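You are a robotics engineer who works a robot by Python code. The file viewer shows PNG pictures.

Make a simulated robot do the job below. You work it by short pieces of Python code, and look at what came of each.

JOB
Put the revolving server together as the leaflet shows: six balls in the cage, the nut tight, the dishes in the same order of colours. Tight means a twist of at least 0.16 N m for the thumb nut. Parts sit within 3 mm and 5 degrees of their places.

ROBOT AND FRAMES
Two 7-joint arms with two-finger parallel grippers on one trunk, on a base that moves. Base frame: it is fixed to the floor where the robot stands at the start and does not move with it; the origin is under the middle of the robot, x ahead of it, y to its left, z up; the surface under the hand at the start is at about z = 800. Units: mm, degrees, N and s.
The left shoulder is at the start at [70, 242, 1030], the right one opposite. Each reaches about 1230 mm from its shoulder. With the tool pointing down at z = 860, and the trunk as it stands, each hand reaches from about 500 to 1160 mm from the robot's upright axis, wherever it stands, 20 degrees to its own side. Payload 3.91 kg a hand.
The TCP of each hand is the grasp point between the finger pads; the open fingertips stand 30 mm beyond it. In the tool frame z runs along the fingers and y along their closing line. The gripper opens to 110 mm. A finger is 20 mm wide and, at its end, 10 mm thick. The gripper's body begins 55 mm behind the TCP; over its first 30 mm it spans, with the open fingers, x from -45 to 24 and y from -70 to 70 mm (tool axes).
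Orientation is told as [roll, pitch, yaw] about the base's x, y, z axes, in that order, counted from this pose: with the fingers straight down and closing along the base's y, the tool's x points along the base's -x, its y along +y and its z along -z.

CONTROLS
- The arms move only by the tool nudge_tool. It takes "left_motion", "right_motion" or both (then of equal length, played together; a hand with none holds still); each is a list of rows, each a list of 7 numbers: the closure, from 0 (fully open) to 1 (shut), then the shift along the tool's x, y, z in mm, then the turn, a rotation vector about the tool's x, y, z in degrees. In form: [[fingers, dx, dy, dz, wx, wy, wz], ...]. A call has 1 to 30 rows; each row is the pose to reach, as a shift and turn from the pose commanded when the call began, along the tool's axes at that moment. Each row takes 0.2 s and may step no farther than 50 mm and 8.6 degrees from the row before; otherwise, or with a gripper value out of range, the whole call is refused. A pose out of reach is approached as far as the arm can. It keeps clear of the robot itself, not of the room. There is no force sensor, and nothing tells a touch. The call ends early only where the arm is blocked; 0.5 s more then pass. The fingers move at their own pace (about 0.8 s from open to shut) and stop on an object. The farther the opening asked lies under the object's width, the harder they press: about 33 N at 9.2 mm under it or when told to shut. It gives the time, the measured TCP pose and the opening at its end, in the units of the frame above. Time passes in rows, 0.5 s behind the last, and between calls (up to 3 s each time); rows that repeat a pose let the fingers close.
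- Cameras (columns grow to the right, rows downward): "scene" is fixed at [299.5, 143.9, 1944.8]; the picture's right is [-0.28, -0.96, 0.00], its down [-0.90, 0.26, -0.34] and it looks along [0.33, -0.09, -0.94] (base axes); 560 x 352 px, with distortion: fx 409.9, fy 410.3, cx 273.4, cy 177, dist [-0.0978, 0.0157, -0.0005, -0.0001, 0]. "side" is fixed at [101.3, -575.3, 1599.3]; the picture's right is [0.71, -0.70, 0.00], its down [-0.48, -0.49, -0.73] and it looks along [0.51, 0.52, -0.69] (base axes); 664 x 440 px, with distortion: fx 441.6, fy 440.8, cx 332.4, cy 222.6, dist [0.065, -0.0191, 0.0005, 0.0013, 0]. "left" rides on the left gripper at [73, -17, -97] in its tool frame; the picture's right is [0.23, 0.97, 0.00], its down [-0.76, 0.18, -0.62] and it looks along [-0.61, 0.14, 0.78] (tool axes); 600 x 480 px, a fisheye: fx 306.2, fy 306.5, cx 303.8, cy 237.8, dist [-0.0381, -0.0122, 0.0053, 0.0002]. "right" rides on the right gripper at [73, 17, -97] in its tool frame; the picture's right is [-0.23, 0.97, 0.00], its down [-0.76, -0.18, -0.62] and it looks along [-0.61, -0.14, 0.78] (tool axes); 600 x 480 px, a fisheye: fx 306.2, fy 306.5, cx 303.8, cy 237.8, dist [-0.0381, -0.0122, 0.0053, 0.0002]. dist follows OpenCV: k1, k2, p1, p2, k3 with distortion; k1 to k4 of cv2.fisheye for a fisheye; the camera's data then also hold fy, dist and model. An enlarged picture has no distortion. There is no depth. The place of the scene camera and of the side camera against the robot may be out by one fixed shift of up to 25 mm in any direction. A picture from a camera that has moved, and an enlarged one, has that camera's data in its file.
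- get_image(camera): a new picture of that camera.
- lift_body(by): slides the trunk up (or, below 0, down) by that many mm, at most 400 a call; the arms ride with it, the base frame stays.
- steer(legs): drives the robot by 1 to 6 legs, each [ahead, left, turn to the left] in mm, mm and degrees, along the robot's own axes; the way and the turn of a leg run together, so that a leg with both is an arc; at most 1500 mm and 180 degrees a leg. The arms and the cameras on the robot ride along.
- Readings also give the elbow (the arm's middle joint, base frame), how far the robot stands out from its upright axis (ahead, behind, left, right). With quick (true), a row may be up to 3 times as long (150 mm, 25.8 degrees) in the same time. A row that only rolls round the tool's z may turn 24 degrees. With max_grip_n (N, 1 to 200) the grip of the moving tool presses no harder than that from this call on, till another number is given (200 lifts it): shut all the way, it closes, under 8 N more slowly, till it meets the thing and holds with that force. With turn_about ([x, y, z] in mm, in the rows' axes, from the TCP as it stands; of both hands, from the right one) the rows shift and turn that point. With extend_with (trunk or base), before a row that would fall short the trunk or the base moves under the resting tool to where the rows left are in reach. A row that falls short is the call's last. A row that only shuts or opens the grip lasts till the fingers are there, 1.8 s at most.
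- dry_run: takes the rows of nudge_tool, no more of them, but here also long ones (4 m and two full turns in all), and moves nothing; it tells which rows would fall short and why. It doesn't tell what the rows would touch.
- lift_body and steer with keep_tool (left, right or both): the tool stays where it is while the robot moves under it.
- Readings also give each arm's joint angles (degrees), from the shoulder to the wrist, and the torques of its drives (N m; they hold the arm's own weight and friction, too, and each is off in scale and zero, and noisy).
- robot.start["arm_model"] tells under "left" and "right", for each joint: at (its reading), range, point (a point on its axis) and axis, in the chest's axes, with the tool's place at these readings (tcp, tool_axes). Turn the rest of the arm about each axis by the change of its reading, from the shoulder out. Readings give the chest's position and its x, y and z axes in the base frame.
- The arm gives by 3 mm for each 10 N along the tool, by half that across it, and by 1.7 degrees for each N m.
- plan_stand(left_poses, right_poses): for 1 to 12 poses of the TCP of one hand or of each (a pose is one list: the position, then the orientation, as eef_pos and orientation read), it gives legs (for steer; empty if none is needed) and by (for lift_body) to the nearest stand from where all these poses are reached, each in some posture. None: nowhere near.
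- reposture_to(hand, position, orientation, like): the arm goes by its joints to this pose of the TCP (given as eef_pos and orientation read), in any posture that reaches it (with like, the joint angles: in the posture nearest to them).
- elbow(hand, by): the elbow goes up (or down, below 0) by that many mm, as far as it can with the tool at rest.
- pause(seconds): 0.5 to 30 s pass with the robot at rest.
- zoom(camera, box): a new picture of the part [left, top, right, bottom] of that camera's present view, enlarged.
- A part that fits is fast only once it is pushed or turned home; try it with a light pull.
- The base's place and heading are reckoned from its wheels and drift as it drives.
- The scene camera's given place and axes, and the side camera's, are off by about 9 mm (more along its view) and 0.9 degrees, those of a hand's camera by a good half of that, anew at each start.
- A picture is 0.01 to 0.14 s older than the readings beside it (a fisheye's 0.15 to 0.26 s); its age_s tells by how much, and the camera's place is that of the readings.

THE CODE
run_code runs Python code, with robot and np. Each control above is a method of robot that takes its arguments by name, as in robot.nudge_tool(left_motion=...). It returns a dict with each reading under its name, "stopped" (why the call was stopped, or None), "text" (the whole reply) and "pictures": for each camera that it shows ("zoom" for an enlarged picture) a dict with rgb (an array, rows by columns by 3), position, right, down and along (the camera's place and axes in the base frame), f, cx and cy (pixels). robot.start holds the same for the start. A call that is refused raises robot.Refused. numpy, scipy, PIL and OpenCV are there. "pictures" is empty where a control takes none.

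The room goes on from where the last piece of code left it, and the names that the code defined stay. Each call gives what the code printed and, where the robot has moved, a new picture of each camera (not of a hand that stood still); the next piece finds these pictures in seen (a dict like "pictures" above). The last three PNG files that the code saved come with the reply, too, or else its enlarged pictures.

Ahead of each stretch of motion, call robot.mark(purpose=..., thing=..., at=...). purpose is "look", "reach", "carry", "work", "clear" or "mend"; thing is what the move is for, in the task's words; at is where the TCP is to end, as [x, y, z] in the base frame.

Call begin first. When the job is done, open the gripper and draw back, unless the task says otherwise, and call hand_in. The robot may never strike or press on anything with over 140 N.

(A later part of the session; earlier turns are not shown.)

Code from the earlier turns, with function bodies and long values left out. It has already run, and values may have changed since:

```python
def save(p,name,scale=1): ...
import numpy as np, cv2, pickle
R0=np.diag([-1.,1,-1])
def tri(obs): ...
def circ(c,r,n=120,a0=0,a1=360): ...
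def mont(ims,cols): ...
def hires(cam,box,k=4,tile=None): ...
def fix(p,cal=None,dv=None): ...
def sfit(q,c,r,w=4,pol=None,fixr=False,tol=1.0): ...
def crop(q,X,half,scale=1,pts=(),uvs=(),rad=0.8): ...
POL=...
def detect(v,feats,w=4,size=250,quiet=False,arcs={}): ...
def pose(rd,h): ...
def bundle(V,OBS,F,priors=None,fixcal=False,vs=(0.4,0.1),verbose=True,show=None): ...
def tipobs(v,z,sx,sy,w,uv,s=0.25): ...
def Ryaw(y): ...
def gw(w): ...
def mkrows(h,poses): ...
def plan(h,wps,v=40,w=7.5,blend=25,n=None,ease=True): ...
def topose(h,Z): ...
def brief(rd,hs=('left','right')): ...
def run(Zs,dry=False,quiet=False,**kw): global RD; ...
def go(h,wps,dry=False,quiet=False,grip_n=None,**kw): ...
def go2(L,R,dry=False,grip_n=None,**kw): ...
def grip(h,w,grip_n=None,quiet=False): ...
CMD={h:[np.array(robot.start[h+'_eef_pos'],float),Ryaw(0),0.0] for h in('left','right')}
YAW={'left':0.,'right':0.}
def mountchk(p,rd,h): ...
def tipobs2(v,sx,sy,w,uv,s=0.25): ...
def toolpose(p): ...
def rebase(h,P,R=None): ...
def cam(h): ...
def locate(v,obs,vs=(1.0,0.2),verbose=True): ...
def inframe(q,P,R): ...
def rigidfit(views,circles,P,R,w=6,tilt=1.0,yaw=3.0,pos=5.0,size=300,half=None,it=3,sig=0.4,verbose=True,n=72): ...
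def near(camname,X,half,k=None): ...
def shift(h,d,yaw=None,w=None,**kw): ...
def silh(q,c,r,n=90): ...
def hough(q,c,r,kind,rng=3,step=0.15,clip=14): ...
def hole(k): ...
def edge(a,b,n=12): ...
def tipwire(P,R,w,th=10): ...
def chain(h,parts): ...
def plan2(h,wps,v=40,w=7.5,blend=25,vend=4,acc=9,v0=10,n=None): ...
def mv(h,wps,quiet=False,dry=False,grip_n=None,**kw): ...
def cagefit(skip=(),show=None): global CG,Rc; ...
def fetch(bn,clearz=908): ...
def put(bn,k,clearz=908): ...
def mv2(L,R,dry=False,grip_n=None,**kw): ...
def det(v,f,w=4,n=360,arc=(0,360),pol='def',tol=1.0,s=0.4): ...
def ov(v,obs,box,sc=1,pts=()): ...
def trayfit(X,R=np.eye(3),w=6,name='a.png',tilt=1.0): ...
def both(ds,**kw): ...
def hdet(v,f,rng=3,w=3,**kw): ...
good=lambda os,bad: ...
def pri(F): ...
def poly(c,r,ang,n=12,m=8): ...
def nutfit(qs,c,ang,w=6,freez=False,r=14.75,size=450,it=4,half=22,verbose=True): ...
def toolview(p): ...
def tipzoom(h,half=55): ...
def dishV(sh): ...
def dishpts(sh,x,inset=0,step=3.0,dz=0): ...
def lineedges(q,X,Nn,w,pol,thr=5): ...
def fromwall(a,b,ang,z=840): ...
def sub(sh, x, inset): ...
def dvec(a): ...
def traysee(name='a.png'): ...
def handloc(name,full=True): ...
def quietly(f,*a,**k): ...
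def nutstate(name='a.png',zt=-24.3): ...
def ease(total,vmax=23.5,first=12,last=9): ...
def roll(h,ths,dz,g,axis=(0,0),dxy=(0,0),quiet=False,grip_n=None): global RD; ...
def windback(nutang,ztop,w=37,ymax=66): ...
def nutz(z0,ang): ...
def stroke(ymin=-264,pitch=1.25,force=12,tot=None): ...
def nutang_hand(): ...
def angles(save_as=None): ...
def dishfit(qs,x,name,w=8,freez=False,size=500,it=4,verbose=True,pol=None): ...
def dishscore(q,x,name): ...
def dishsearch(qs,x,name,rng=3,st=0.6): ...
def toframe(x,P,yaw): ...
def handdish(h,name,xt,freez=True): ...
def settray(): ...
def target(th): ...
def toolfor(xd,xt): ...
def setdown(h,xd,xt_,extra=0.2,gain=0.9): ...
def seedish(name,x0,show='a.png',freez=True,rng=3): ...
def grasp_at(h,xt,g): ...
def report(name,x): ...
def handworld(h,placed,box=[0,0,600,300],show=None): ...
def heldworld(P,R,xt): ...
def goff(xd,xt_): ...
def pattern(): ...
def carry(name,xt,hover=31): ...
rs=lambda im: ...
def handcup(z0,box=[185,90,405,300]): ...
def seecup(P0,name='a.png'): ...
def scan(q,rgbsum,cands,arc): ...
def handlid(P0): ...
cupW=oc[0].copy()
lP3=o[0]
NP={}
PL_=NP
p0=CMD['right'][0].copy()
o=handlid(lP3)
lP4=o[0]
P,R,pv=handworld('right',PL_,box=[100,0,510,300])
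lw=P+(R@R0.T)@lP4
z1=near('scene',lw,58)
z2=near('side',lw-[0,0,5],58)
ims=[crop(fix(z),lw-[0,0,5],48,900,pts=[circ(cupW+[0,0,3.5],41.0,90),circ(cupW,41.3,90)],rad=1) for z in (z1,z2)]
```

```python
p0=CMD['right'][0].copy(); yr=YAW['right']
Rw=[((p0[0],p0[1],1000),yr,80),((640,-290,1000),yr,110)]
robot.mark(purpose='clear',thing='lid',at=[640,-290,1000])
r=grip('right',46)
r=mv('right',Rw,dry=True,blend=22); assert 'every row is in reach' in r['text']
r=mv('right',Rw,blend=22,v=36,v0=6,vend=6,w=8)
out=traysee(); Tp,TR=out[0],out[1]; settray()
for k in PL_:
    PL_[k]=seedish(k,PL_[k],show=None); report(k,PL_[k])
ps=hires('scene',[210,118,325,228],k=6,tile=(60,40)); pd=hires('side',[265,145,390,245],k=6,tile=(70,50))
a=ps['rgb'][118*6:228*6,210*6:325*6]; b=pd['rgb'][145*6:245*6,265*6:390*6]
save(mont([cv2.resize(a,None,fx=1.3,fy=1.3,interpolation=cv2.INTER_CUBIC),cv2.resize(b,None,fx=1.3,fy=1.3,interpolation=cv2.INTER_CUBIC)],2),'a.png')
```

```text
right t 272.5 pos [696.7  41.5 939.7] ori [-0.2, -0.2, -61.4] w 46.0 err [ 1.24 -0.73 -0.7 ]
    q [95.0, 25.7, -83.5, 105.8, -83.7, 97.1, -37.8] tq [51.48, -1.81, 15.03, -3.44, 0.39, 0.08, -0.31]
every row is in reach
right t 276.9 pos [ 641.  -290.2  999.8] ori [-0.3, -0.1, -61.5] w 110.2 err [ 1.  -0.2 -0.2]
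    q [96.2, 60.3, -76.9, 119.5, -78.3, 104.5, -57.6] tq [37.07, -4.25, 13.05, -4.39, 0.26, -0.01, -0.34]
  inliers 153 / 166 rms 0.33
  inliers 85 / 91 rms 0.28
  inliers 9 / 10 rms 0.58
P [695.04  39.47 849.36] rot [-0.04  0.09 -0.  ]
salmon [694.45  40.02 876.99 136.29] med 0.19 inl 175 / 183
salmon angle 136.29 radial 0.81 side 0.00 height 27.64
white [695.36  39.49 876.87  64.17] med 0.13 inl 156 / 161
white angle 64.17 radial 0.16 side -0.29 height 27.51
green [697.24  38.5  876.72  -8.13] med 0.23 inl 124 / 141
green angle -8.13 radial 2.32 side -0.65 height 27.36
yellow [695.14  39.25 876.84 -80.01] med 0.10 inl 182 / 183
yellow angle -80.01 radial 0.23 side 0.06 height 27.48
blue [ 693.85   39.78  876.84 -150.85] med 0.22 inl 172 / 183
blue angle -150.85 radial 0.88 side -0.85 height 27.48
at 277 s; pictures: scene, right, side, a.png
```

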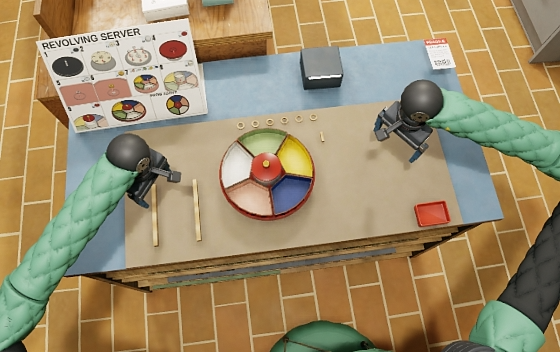

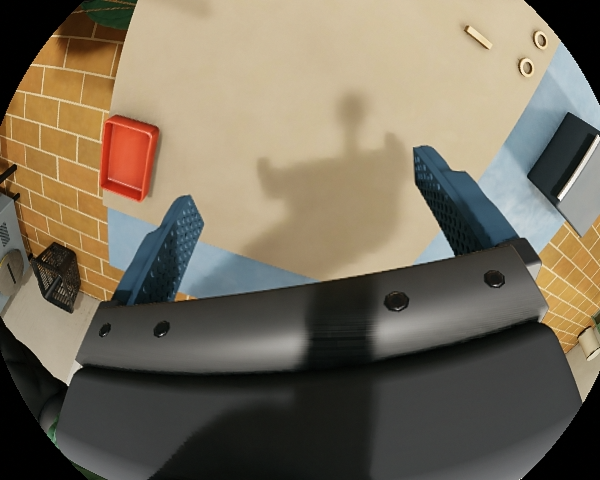

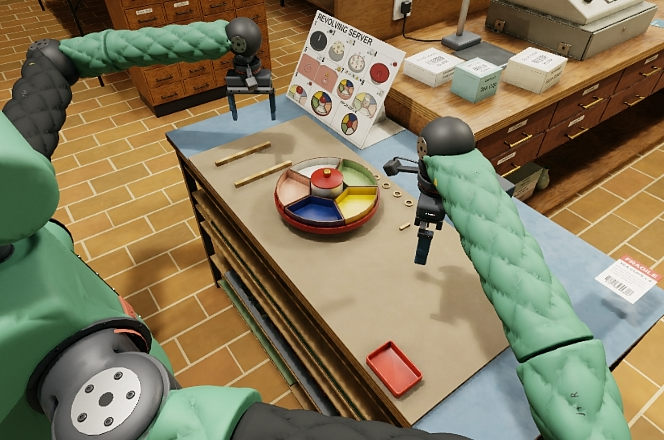

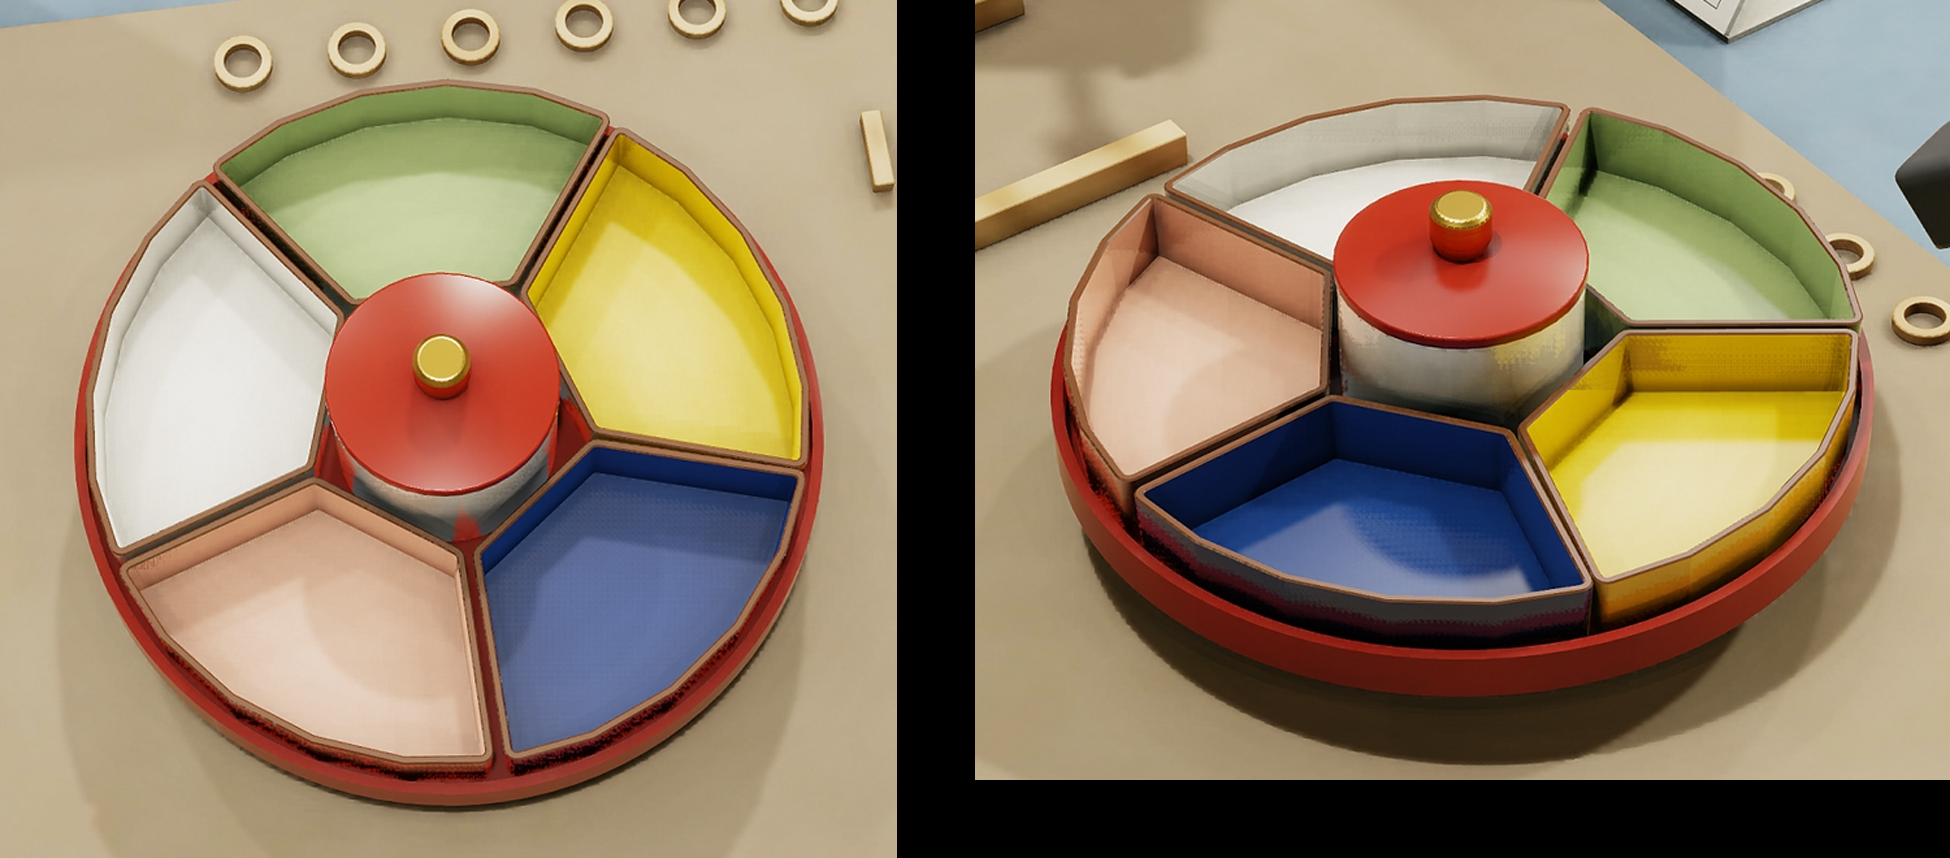

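```python
z1=near('scene',cupW,58); z2=near('side',cupW,58)
def arcs(q):
    a=np.degrees(np.arctan2(*(q['position'][:2]-cupW[:2])[::-1])); return {'far':((0,0,3.6),41.0,POL['lid'],(a+100,a+260)),'near':((0,0,0.3),41.2,POL['lid'],(a-75,a+75))}
qs=[fix(z1),fix(z2)]
o=rigidfit(qs,[arcs(q) for q in qs],np.r_[Tp[:2],901.5],np.eye(3),w=8,size=600,half=50,yaw=0.01,tilt=2,n=120,it=4)
print('lid underside vs tray centre',o[0]-Tp)
s0=robot.start['pictures']; n1=robot.get_image(camera='scene')['pictures']['scene']['rgb']; n2=robot.get_image(camera='side')['pictures']['side']['rgb']
up=lambda im:cv2.resize(im,(900,int(900*im.shape[0]/im.shape[1])),interpolation=cv2.INTER_CUBIC)
save(mont([up(s0['scene']['rgb']),up(n1),up(s0['side']['rgb']),up(n2)],2),'a.png'); save(mont(o[2],2),'b.png')
```

```text
inliers 218 / 236 rms 0.41
  inliers 223 / 237 rms 0.34
P [695.7   40.49 901.66] rot [ 0.06 -0.04 -0.  ]
lid underside vs tray centre [ 0.67  1.02 52.3 ]
at 277 s; pictures: a.png, b.png
```

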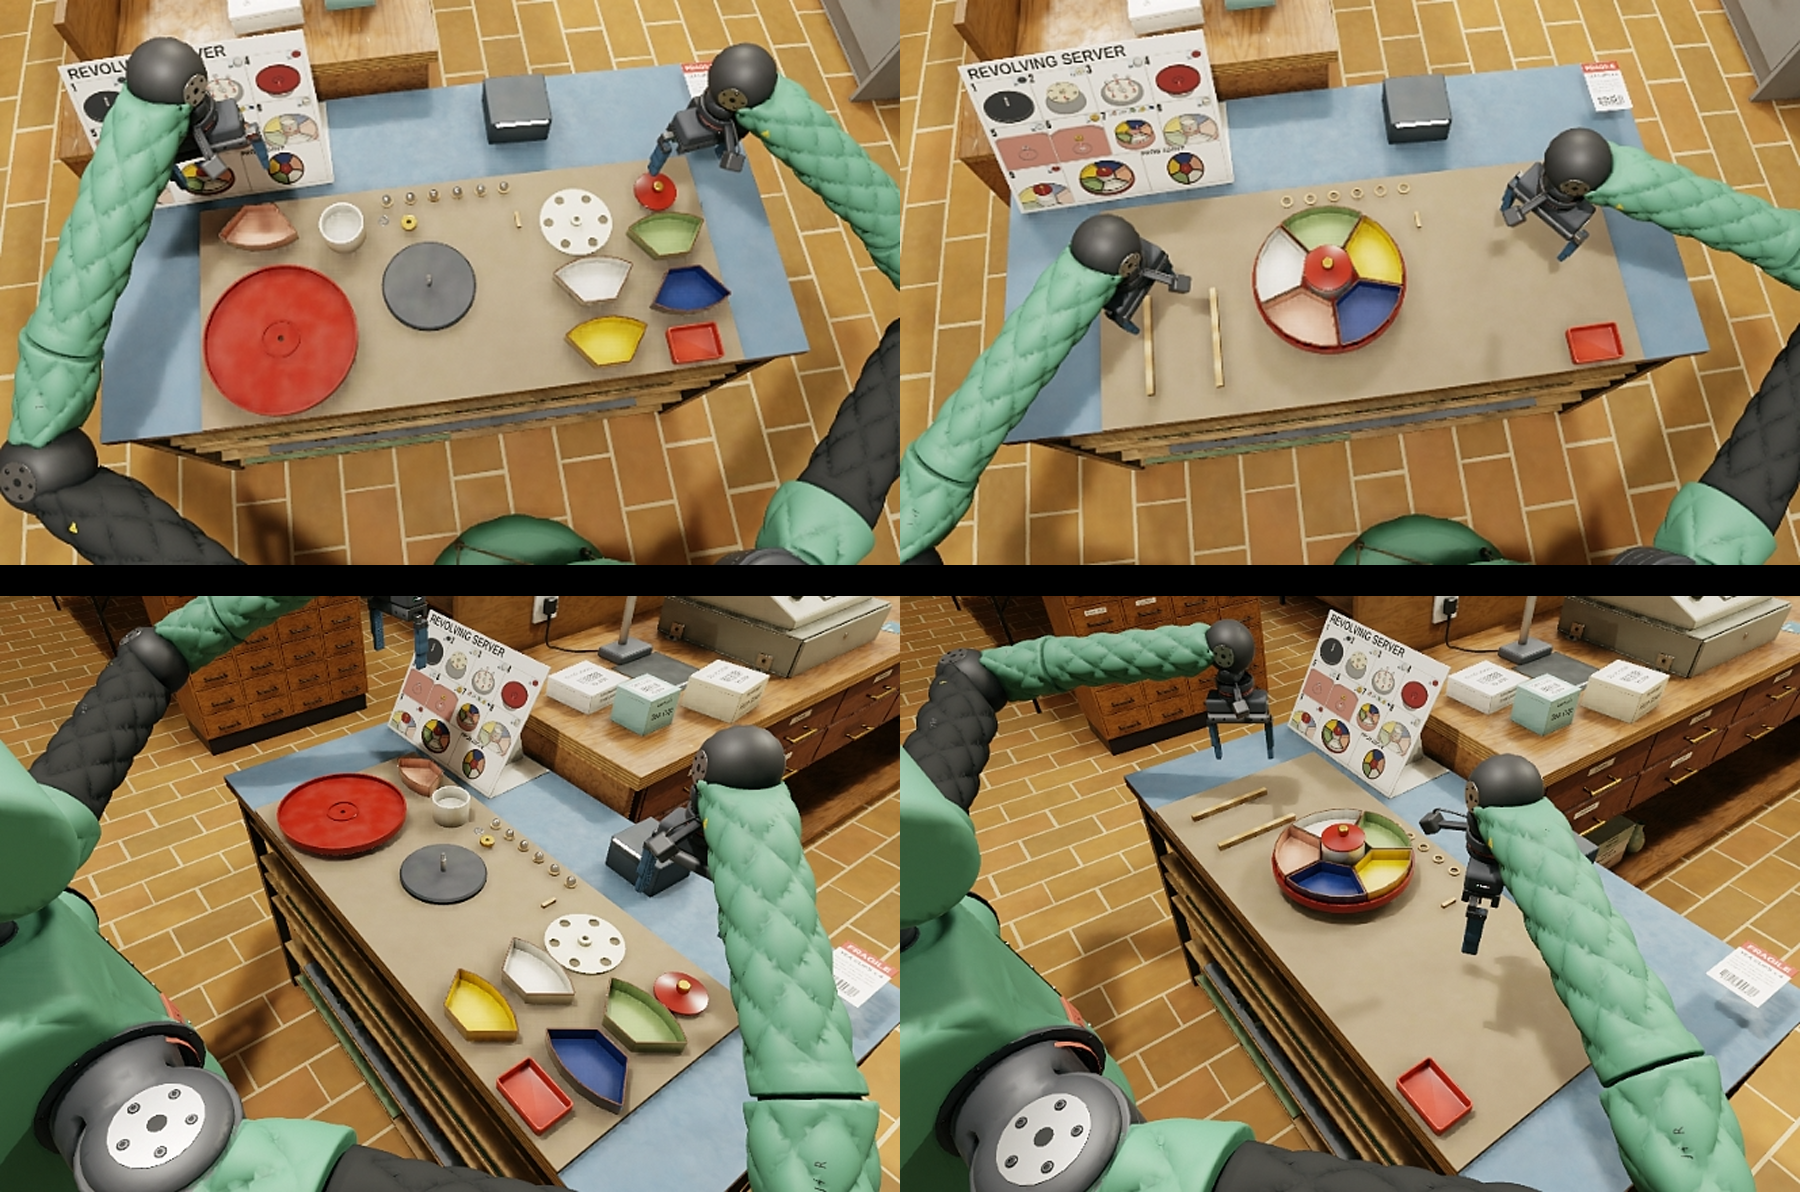

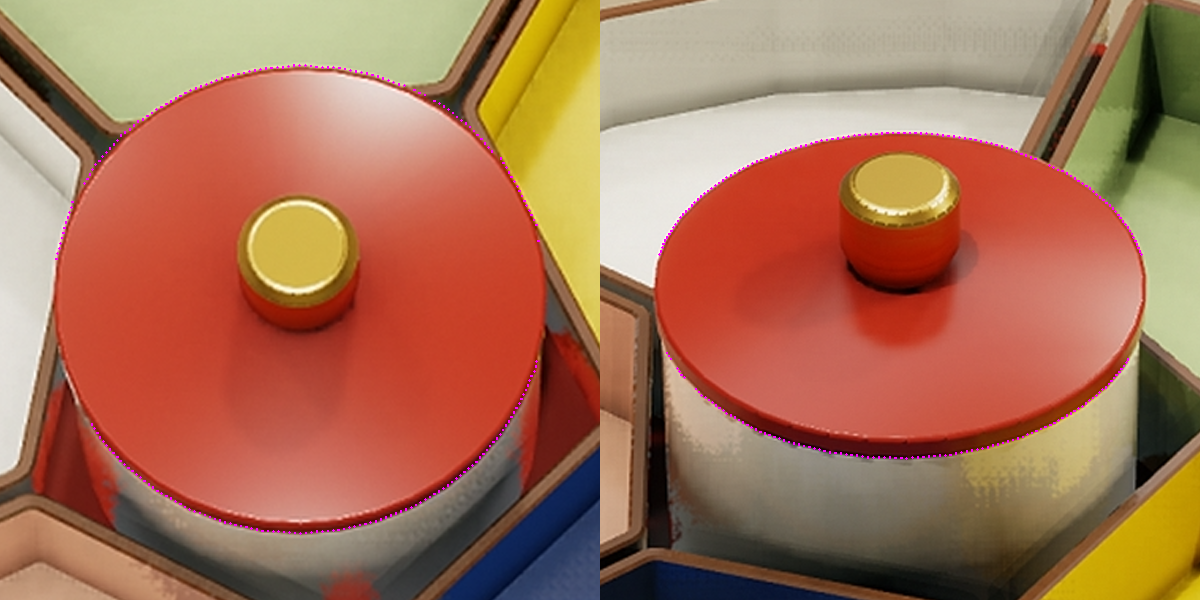

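Request:
hand_in()

```text
Handed in.
```

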